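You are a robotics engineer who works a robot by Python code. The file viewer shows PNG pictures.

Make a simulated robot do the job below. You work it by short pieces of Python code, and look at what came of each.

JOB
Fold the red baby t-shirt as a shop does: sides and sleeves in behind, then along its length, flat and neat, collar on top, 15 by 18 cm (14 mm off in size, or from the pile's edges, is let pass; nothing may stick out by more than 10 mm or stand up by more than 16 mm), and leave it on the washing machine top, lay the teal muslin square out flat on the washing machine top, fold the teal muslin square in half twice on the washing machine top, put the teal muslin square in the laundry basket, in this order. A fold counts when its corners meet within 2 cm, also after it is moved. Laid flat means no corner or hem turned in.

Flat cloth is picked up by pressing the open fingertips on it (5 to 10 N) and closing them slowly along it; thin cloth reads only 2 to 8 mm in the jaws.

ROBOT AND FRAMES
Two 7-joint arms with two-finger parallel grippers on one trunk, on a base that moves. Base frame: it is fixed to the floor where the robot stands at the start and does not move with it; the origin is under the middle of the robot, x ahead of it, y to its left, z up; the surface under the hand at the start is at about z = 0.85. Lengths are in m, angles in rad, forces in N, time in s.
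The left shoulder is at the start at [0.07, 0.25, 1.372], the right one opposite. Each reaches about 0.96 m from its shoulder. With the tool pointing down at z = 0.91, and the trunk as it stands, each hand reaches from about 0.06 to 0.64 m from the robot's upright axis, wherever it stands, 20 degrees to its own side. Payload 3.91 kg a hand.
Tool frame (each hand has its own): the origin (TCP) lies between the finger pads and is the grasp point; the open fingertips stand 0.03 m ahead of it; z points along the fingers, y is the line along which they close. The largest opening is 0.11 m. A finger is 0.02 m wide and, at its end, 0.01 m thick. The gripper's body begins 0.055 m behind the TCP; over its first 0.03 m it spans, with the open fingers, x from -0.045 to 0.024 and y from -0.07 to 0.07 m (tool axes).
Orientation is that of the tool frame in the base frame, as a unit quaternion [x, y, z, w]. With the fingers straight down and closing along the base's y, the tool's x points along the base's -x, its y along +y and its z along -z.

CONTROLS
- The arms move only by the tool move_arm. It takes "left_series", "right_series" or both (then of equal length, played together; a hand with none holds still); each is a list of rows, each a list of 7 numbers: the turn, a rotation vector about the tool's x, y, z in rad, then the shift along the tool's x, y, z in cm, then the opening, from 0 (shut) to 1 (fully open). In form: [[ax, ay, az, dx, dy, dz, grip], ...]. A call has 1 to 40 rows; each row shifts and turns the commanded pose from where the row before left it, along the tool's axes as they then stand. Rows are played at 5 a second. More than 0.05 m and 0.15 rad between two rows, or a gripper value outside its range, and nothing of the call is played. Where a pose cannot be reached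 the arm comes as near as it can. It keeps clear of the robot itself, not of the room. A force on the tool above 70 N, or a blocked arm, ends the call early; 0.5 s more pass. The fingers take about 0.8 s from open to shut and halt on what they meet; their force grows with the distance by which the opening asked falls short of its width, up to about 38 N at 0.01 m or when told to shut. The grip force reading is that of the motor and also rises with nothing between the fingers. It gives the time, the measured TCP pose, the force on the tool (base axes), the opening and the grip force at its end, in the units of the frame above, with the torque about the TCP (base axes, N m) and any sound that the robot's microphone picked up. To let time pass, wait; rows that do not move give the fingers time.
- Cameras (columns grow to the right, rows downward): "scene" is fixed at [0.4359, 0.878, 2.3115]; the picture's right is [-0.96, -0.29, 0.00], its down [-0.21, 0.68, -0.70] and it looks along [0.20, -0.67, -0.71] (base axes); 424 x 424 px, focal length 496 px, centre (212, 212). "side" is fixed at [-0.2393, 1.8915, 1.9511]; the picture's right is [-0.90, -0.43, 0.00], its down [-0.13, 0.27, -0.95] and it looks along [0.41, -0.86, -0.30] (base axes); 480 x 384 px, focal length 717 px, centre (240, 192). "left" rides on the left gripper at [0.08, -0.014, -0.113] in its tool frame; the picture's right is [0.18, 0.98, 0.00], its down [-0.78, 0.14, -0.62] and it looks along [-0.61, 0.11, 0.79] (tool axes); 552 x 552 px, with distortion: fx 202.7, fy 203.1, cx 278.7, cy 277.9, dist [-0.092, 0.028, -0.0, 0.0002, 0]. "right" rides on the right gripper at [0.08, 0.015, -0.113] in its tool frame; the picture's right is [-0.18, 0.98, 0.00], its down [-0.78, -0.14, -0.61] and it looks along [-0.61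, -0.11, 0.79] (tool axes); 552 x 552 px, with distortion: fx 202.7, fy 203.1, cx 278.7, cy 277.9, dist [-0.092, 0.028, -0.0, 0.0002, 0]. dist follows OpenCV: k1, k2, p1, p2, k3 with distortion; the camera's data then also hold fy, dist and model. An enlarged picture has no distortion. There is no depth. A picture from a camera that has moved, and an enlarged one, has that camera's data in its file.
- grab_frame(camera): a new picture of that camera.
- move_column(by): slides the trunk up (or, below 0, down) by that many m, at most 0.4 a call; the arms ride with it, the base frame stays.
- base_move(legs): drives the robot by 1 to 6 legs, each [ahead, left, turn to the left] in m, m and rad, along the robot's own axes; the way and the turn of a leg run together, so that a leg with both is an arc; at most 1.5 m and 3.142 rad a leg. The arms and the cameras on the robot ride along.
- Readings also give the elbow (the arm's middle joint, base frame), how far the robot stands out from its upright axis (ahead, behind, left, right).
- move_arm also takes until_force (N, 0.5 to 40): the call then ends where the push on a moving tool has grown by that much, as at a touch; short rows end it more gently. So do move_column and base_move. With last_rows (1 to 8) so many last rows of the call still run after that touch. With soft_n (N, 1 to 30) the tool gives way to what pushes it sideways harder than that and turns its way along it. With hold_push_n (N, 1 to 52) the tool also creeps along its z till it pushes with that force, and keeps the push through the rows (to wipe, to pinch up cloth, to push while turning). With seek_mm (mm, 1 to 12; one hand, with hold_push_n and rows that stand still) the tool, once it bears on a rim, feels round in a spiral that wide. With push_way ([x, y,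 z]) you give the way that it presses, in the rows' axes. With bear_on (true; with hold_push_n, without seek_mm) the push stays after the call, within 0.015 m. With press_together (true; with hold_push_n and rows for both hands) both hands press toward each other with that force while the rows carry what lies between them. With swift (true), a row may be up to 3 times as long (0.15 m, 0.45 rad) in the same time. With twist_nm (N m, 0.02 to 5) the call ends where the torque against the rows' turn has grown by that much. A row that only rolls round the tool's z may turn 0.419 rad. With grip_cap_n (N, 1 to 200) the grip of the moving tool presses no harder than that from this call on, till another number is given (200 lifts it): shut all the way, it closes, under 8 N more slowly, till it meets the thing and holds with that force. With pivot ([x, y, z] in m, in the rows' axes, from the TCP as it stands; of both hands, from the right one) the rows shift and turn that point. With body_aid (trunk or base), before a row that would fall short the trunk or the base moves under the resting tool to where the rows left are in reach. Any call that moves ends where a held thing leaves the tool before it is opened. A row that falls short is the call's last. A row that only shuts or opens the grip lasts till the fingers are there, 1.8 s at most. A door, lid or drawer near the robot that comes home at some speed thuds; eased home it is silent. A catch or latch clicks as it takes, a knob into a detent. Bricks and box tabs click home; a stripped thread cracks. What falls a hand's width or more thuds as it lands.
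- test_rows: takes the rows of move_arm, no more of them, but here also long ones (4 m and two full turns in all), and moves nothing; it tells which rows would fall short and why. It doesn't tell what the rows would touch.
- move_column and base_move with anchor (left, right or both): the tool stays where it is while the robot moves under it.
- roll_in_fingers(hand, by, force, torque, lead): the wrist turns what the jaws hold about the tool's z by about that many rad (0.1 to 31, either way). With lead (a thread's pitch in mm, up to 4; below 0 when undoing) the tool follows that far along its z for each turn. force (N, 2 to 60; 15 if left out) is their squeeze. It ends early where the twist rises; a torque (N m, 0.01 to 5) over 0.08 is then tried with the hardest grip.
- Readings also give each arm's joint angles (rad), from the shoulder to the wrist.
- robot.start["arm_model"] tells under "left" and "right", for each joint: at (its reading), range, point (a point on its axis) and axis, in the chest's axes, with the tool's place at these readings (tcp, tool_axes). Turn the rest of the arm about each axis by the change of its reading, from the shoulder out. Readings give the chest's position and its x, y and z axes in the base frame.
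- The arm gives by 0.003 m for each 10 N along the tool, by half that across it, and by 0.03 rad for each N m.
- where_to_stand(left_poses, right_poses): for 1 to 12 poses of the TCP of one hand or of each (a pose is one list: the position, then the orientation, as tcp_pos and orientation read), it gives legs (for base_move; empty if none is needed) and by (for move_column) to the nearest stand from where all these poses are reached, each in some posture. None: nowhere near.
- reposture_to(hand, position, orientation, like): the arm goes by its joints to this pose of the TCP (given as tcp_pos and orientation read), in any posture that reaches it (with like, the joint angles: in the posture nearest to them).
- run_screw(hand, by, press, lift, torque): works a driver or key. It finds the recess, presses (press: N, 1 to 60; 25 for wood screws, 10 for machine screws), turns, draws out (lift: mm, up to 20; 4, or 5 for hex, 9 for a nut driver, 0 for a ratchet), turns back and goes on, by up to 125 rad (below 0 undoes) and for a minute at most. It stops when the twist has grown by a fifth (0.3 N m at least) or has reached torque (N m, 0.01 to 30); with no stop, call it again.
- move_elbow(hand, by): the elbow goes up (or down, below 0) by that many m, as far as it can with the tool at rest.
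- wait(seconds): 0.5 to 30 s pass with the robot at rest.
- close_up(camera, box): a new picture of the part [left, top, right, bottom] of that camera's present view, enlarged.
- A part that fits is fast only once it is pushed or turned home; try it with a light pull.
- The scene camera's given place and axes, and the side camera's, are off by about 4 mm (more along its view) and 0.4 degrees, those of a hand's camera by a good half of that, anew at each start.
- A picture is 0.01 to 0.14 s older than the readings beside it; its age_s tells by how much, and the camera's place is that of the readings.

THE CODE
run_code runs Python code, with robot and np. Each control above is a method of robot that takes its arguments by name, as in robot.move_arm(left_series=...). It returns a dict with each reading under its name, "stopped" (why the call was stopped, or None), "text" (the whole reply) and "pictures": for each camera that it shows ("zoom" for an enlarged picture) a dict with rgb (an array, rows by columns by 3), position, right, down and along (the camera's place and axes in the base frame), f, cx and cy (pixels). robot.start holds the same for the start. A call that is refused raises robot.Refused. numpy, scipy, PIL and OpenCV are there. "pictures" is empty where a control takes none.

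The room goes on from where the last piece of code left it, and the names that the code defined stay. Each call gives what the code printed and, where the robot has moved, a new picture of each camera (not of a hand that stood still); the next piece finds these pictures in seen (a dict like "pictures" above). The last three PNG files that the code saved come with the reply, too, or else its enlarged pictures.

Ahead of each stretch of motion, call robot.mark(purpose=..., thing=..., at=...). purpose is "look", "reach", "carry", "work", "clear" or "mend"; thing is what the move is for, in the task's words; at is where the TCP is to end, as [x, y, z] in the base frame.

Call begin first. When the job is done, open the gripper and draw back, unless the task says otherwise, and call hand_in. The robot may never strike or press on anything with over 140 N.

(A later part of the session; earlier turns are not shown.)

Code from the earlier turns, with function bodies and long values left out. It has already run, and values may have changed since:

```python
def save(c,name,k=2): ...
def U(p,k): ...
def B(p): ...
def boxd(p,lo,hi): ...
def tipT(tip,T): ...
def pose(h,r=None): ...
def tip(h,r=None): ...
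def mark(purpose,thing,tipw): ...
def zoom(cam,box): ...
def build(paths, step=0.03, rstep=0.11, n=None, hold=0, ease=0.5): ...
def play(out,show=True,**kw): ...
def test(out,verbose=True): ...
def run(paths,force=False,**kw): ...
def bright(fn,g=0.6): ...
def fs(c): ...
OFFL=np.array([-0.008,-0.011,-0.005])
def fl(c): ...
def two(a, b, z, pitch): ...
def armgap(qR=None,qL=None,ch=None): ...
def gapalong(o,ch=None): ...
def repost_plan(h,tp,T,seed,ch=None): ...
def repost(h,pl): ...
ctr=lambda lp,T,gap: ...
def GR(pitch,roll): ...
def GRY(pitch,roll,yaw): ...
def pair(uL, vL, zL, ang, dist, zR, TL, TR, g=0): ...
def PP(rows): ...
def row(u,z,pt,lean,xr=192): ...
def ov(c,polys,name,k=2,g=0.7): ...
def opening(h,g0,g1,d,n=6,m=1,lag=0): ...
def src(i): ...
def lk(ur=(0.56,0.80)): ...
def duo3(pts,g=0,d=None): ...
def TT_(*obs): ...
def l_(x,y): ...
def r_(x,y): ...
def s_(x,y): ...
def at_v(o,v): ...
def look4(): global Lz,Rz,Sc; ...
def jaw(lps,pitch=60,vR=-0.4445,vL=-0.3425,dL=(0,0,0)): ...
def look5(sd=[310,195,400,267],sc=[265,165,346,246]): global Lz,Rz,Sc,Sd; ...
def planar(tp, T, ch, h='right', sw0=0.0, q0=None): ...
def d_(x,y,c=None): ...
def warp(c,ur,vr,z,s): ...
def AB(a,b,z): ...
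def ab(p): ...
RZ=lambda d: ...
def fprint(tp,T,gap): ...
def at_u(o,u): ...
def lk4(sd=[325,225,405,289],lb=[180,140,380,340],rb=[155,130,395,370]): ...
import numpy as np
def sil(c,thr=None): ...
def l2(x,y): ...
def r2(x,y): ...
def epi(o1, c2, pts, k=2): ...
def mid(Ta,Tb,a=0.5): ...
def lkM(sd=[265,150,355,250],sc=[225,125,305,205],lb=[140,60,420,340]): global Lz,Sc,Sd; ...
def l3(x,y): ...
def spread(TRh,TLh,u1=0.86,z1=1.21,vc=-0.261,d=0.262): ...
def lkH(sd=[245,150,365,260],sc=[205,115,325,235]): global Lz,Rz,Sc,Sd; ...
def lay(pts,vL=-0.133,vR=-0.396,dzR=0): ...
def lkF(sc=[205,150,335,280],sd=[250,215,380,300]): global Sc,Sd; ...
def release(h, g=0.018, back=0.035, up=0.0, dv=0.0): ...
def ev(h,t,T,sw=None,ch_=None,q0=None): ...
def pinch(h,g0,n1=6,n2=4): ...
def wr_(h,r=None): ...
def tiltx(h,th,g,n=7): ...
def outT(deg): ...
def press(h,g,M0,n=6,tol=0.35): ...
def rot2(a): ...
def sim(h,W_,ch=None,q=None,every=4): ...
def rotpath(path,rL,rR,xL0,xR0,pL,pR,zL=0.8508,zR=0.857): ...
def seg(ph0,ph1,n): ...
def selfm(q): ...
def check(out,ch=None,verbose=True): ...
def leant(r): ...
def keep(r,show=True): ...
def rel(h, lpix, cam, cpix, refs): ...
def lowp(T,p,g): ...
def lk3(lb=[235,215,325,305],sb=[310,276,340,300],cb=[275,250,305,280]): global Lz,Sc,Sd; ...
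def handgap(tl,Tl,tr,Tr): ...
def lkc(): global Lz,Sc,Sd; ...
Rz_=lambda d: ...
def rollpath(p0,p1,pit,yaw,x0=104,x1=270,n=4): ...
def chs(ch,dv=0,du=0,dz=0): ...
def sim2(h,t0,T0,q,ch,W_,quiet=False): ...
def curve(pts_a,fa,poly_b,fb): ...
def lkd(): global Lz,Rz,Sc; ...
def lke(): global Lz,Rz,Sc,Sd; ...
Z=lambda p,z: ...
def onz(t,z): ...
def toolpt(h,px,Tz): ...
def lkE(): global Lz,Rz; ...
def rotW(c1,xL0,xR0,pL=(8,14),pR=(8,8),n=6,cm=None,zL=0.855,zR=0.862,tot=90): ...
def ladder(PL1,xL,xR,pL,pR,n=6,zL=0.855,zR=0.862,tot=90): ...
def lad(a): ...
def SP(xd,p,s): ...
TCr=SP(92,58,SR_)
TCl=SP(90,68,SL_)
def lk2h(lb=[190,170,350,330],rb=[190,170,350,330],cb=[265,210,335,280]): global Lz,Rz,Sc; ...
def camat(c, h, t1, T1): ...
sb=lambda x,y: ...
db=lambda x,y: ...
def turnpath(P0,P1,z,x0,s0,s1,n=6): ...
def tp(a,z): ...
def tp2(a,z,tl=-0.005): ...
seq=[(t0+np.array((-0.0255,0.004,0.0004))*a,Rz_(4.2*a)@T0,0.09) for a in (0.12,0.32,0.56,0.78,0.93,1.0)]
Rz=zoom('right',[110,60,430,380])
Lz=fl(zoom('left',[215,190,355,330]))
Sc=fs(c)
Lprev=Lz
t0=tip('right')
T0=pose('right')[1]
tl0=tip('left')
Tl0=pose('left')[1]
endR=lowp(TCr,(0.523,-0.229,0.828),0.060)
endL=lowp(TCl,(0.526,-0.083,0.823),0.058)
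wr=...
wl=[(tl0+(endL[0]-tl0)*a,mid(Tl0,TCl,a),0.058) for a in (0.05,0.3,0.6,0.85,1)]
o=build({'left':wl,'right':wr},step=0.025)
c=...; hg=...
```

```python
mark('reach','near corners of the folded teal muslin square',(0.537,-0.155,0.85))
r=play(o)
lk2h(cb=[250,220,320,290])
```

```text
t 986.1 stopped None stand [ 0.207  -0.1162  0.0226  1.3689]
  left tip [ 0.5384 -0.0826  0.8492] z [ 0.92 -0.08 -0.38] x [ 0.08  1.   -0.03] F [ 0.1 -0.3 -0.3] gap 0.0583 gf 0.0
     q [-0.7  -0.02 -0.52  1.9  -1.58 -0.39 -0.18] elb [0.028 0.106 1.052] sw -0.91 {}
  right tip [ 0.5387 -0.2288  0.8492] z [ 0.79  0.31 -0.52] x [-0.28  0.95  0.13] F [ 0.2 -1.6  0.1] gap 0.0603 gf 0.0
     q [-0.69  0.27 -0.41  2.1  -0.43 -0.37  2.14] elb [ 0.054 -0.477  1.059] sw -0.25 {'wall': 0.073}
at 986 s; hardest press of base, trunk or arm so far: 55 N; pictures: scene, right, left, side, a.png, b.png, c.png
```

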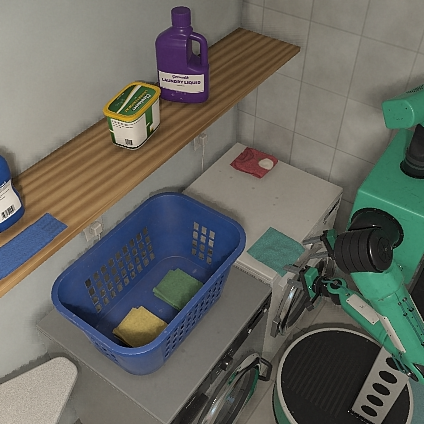

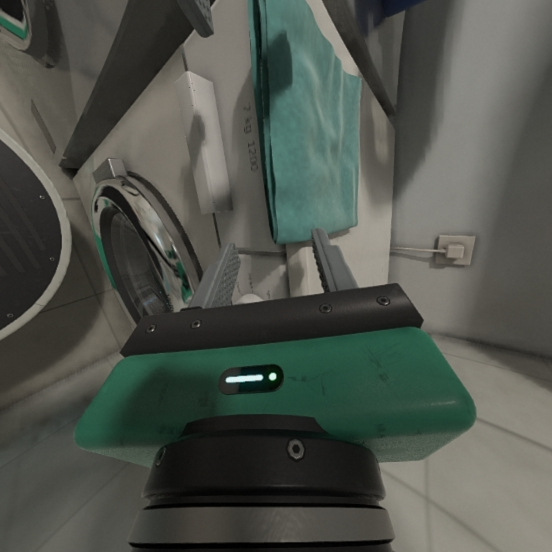

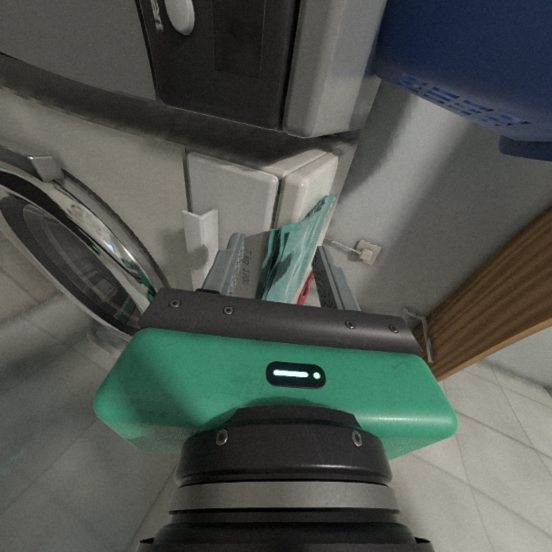

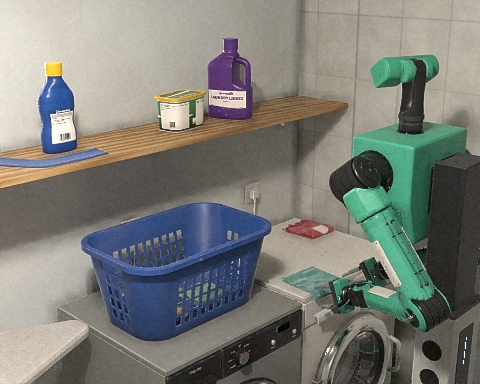

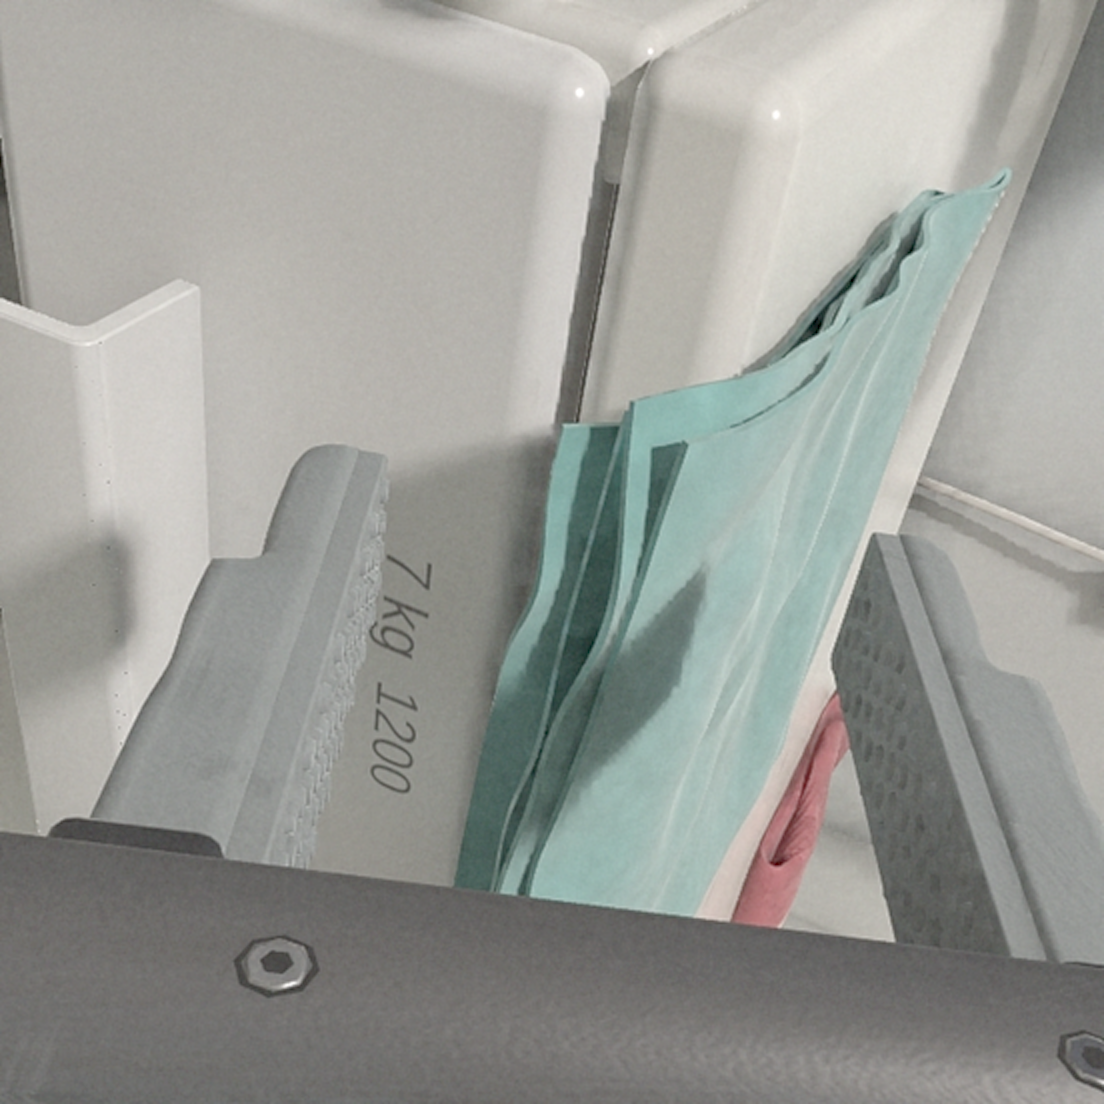

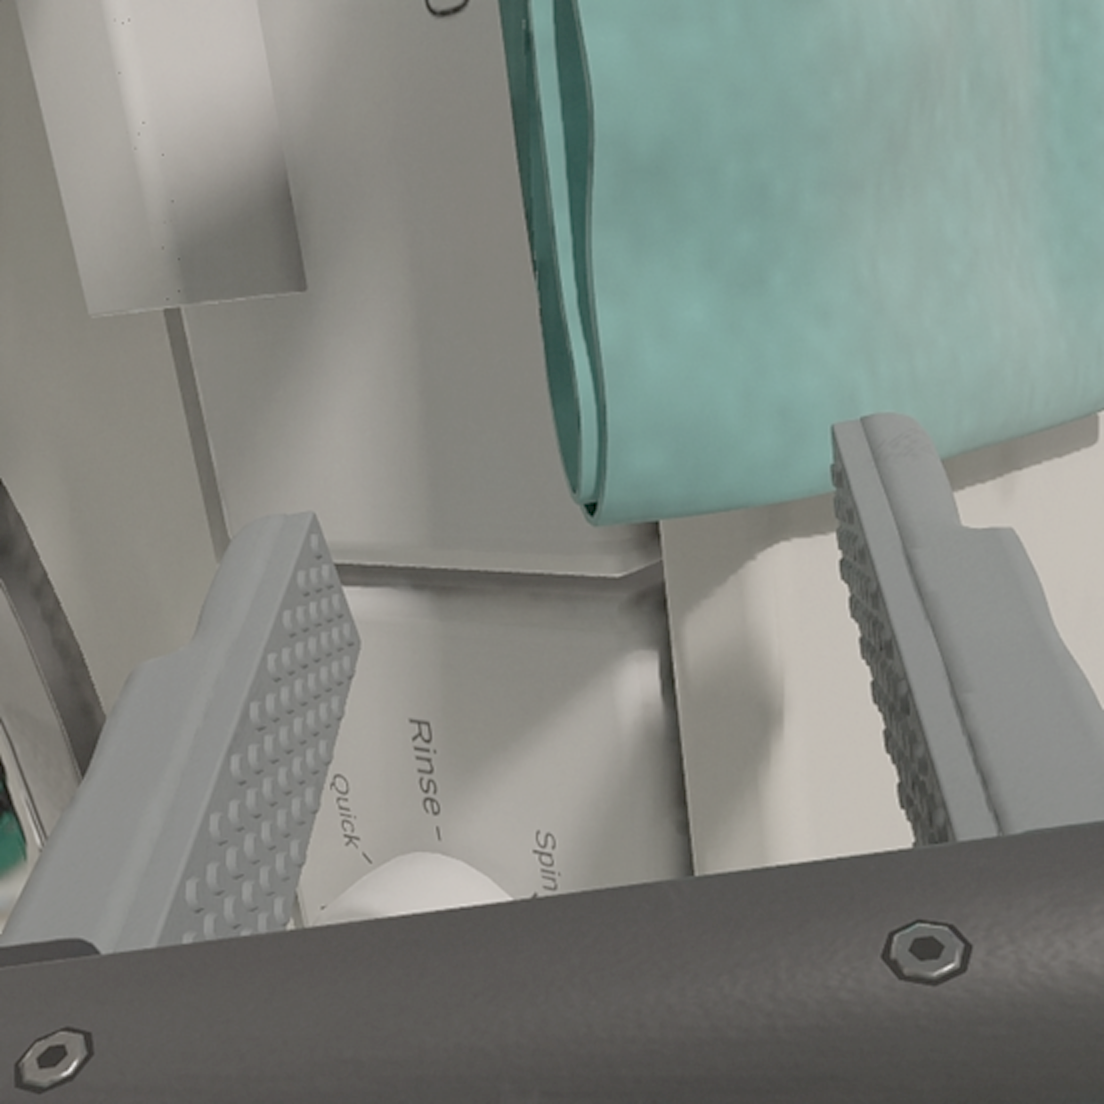

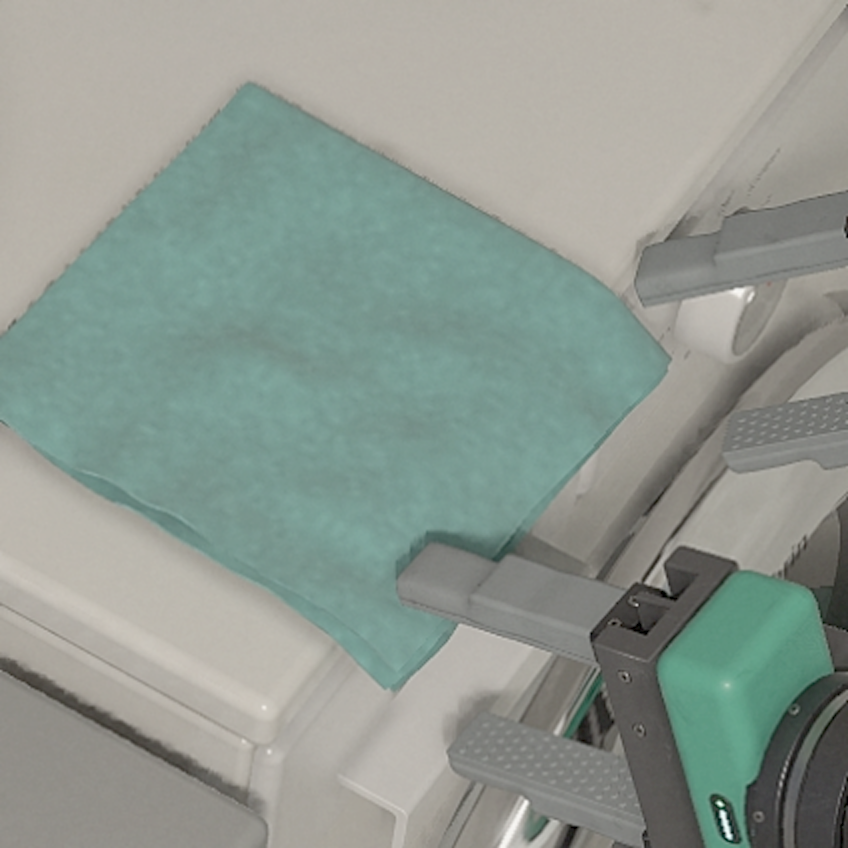

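```python
for nm,a,b in [('L1',(302,506),(562,424)),('L3',(357,493),(634,402)),('L4',(413,526),(686,441)),('hl',(467,243),(776,114))]:
    P,e=TT_((Lprev,*U(a,2)),l2(*b));print(nm,(P+OFFL).round(4),e)
g=0.0583
refs=[((0.01,-g/2,0),(447,750)),((-0.01,-g/2,0),(482,710)),((0.01,g/2,0),(399,595))]
for nm,a,b in [('L3',(634,402),(388,690)),('L4',(686,441),(398,673))]: print(nm,rel('left',a,Sc,b,refs))
g=0.0603
refs=[((0.01,-g/2,0),(724,452)),((0.01,g/2,0),(640,304))]
print(rel('right',(597,525),Sc,(668,362),refs))
print([onz(r2(597,525),z).round(4) for z in (0.84,0.845,0.85)])
```

```text
L1 [ 0.5553 -0.0788  0.8351] [0.8 0.8]
L3 [ 0.555  -0.0721  0.844 ] [0.7 0.7]
L4 [ 0.5627 -0.0792  0.8501] [1.1 1.1]
hl [ 0.5748 -0.0397  0.8471] [0.6 0.6]
L3 (array([ 0.5458, -0.0655,  0.8457]), array([17.8, -0.4,  6.7]), array([1.2, 1.2]))
L4 (array([ 0.5443, -0.0671,  0.8534]), array([15.8,  6.1,  2.5]), array([1., 1.]))
(array([ 0.5443, -0.2273,  0.8439]), array([-0.9, -1.5,  7.7]), array([0.8, 0.8]))
[array([ 0.5483, -0.2277,  0.84  ]), array([ 0.5418, -0.2262,  0.845 ]), array([ 0.5353, -0.2248,  0.85  ])]
at 986 s; hardest press of base, trunk or arm so far: 55 N; pictures: none, as the robot has not moved
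```

```python
mark('reach','near corners of the folded teal muslin square',(0.565,-0.148,0.86))
Lw=[((0.540,-0.0805,0.821),0.058),((0.563,-0.080,0.821),0.058),((0.5645,-0.080,0.828),0.052),((0.561,-0.080,0.836),0.044),((0.558,-0.080,0.843),0.037),((0.558,-0.080,0.847),0.033)]
Rw=[((0.538,-0.224,0.820),0.062),((0.565,-0.215,0.820),0.062),((0.566,-0.215,0.828),0.054),((0.564,-0.215,0.836),0.045),((0.562,-0.215,0.843),0.038),((0.562,-0.215,0.847),0.034)]
r=run({'left':[lowp(TCl,p,g) for p,g in Lw],'right':[lowp(TCr,p,g) for p,g in Rw]},step=0.007,hold=1)
lk2h(cb=[260,235,310,285])
```

```text
chk left 13 err 0.0000 marg [0.46 0.36 2.05 0.59 1.3  1.62 2.63] end sw -0.80 {'top': 0.069}
 chk right 13 err 0.0000 marg [0.48 0.66 2.12 0.42 2.44 1.55 0.86] end sw -0.13 {'top': 0.052}
  chest margin left 0.08 (start 0.10)
t 988.8 stopped None stand [ 0.2071 -0.1162  0.0226  1.369 ]
  left tip [ 0.5635 -0.0802  0.8627] z [ 0.92 -0.1  -0.37] x [ 0.09  1.   -0.04] F [ 0.2 -0.6 -0.4] gap 0.0333 gf 0.1
     q [-0.66 -0.03 -0.51  1.93 -1.4  -0.36 -0.36] elb [0.041 0.101 1.043] sw -0.80 {}
  right tip [ 0.5708 -0.2144  0.8612] z [ 0.8   0.31 -0.51] x [-0.28  0.95  0.14] F [-0.5 -1.6  0.2] gap 0.0316 gf 0.1
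     q [-0.6   0.26 -0.45  2.1  -0.4  -0.45  2.14] elb [ 0.083 -0.471  1.038] sw -0.15 {'wall': 0.079, 'top': 0.069}
at 989 s; hardest press of base, trunk or arm so far: 55 N; pictures: scene, right, left, side, a.png, b.png, c.png
```

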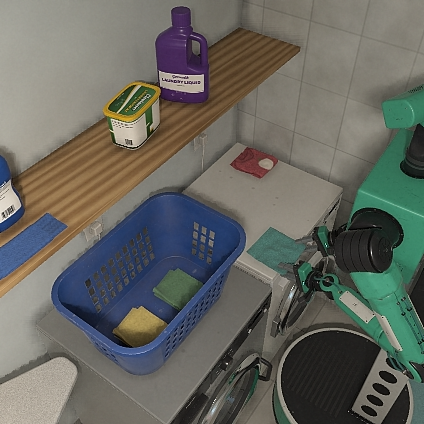

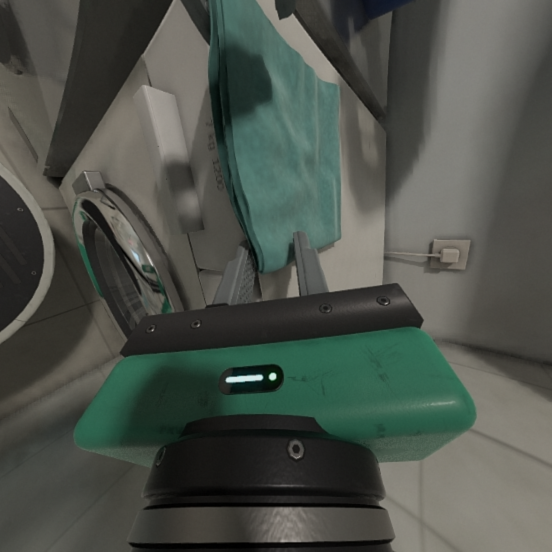

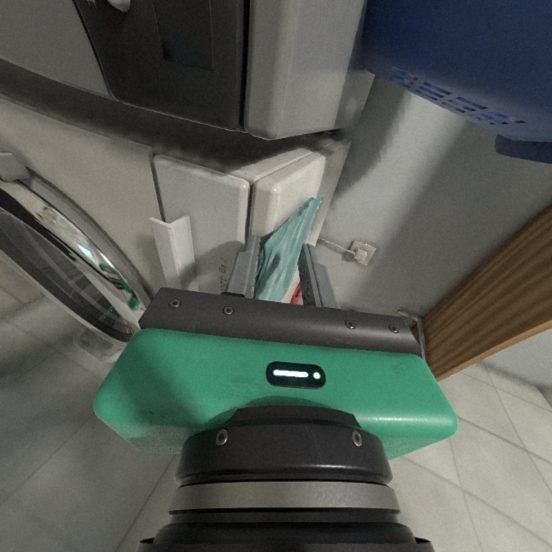

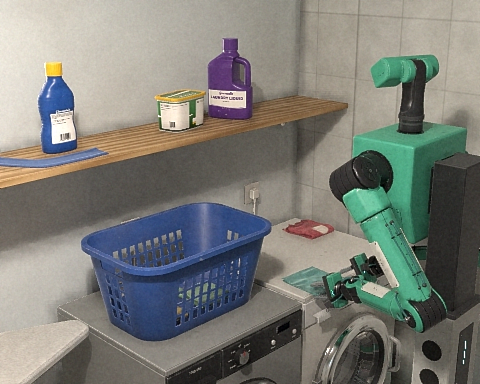

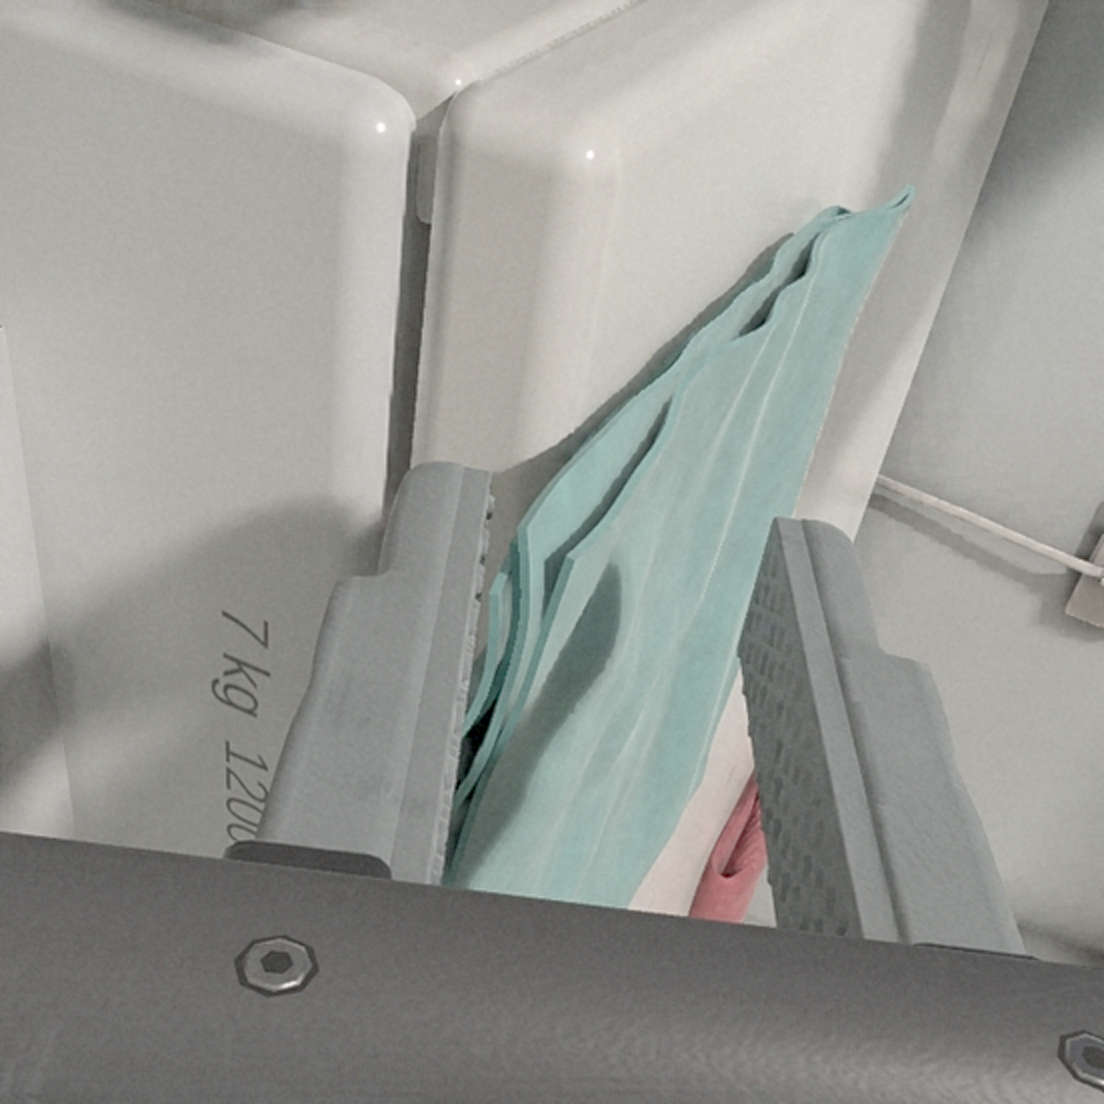

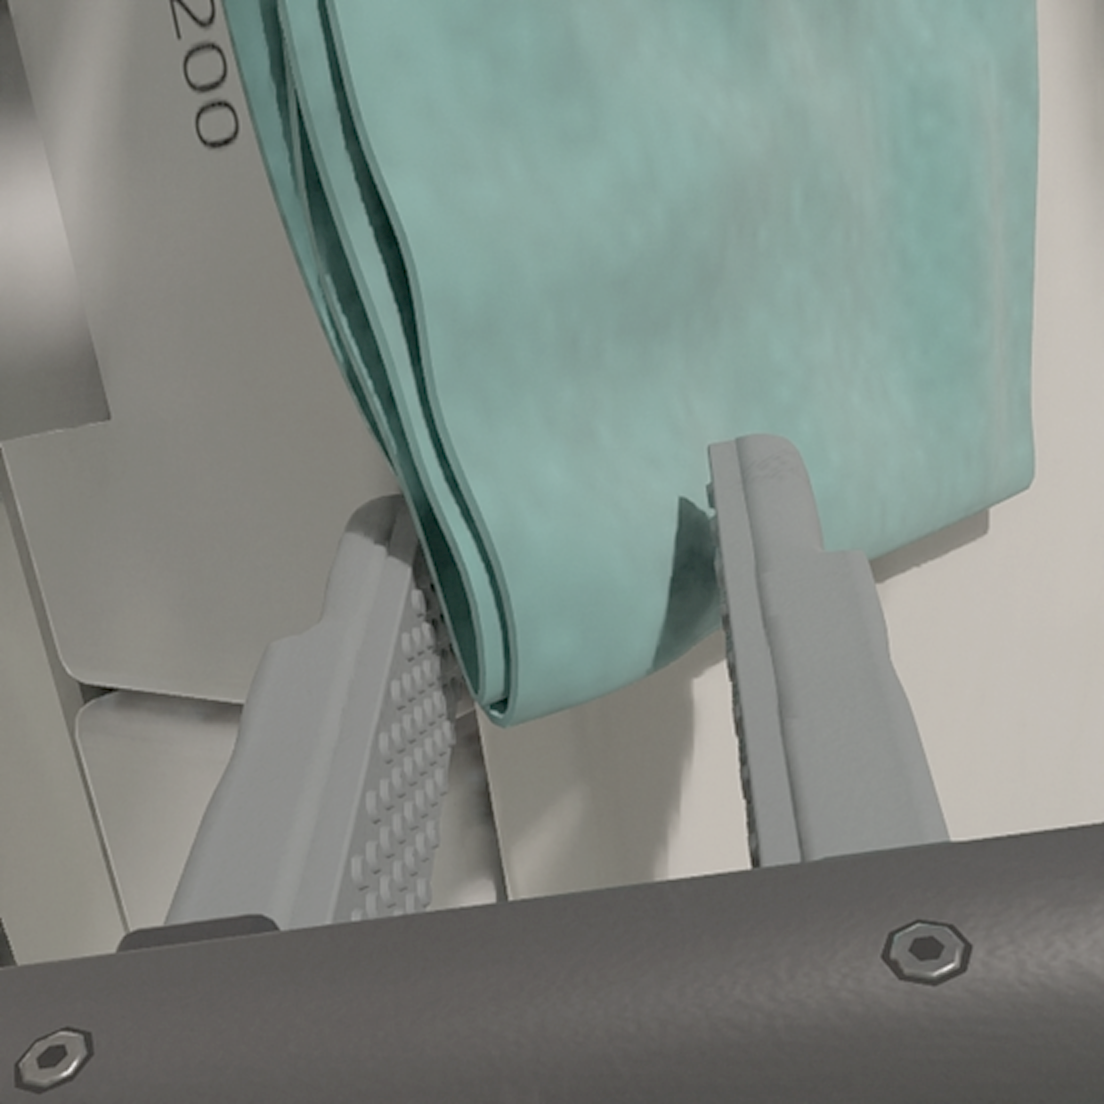

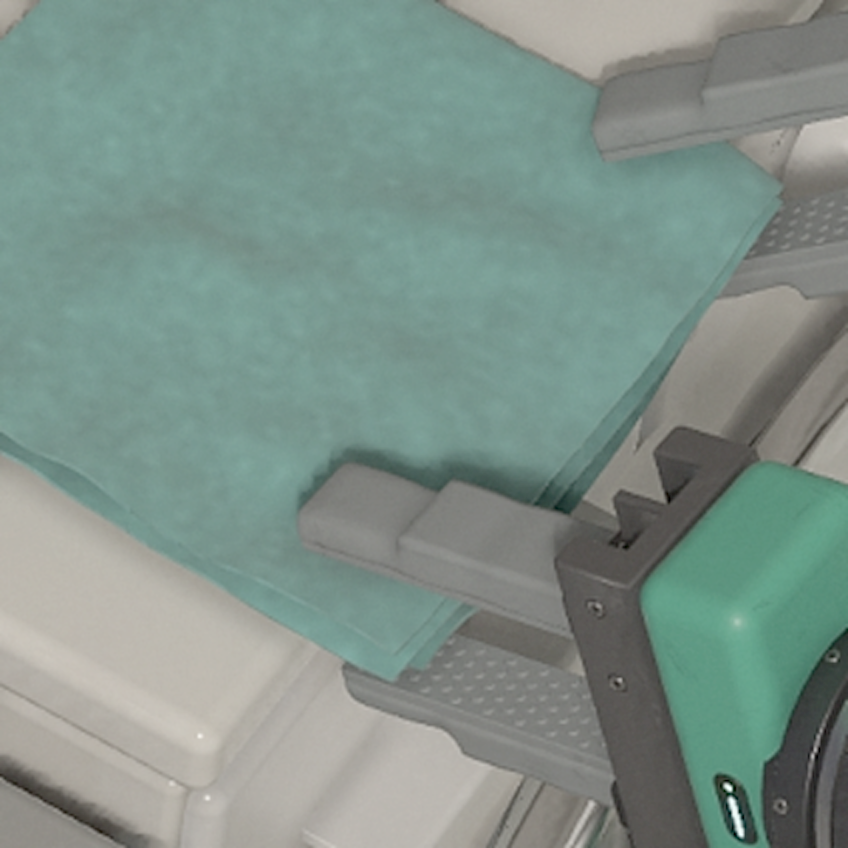

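```python
Lr=[((0.562,-0.080,0.849),0.030),((0.565,-0.080,0.850),0.026),((0.5655,-0.080,0.853),0.021),((0.567,-0.080,0.856),0.016),((0.569,-0.080,0.859),0.011),((0.569,-0.080,0.860),0.005)]+[((0.569,-0.080,0.860),0.0)]*4
Rr=[((0.565,-0.215,0.849),0.030),((0.567,-0.215,0.850),0.026),((0.567,-0.215,0.853),0.021),((0.568,-0.215,0.856),0.016),((0.568,-0.215,0.859),0.011),((0.568,-0.215,0.861),0.005)]+[((0.568,-0.215,0.862),0.0)]*4
def cl(T,p,g): return (tipT(lowp(T,p,max(g,0.005))[0],T),T,g)
o={'left':[cl(TCl,p,g) for p,g in Lr],'right':[cl(TCr,p,g) for p,g in Rr]}
if check(o) and test(o,False): r=play(o)
lk2h(lb=[230,200,330,300],rb=[225,210,325,310],cb=[260,235,310,285])
```

```text
chk left 10 err 0.0000 marg [0.51 0.36 2.06 0.59 1.49 1.62 2.59] end sw -0.77 {}
 chk right 10 err 0.0000 marg [0.56 0.67 2.12 0.41 2.47 1.55 0.87] end sw -0.13 {'top': 0.063}
t 991.7 stopped None stand [ 0.2071 -0.1162  0.0226  1.369 ]
  left tip [ 0.5702 -0.0799  0.8623] z [ 0.93 -0.09 -0.37] x [ 0.08  1.   -0.03] F [ 0.3 -0.1 -0.3] gap 0.0041 gf 38.1
     q [-0.65 -0.04 -0.5   1.92 -1.39 -0.37 -0.38] elb [0.045 0.098 1.04 ] sw -0.79 {'top': 0.077}
  right tip [ 0.5692 -0.2145  0.8642] z [ 0.8   0.31 -0.51] x [-0.29  0.95  0.13] F [ 0.4 -1.5  1.4] gap 0.0046 gf 38.5
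     q [-0.6   0.26 -0.45  2.11 -0.4  -0.46  2.13] elb [ 0.082 -0.473  1.039] sw -0.15 {'wall': 0.077, 'top': 0.071}
at 992 s; hardest press of base, trunk or arm so far: 55 N; pictures: scene, right, left, side, a.png, b.png, c.png
```

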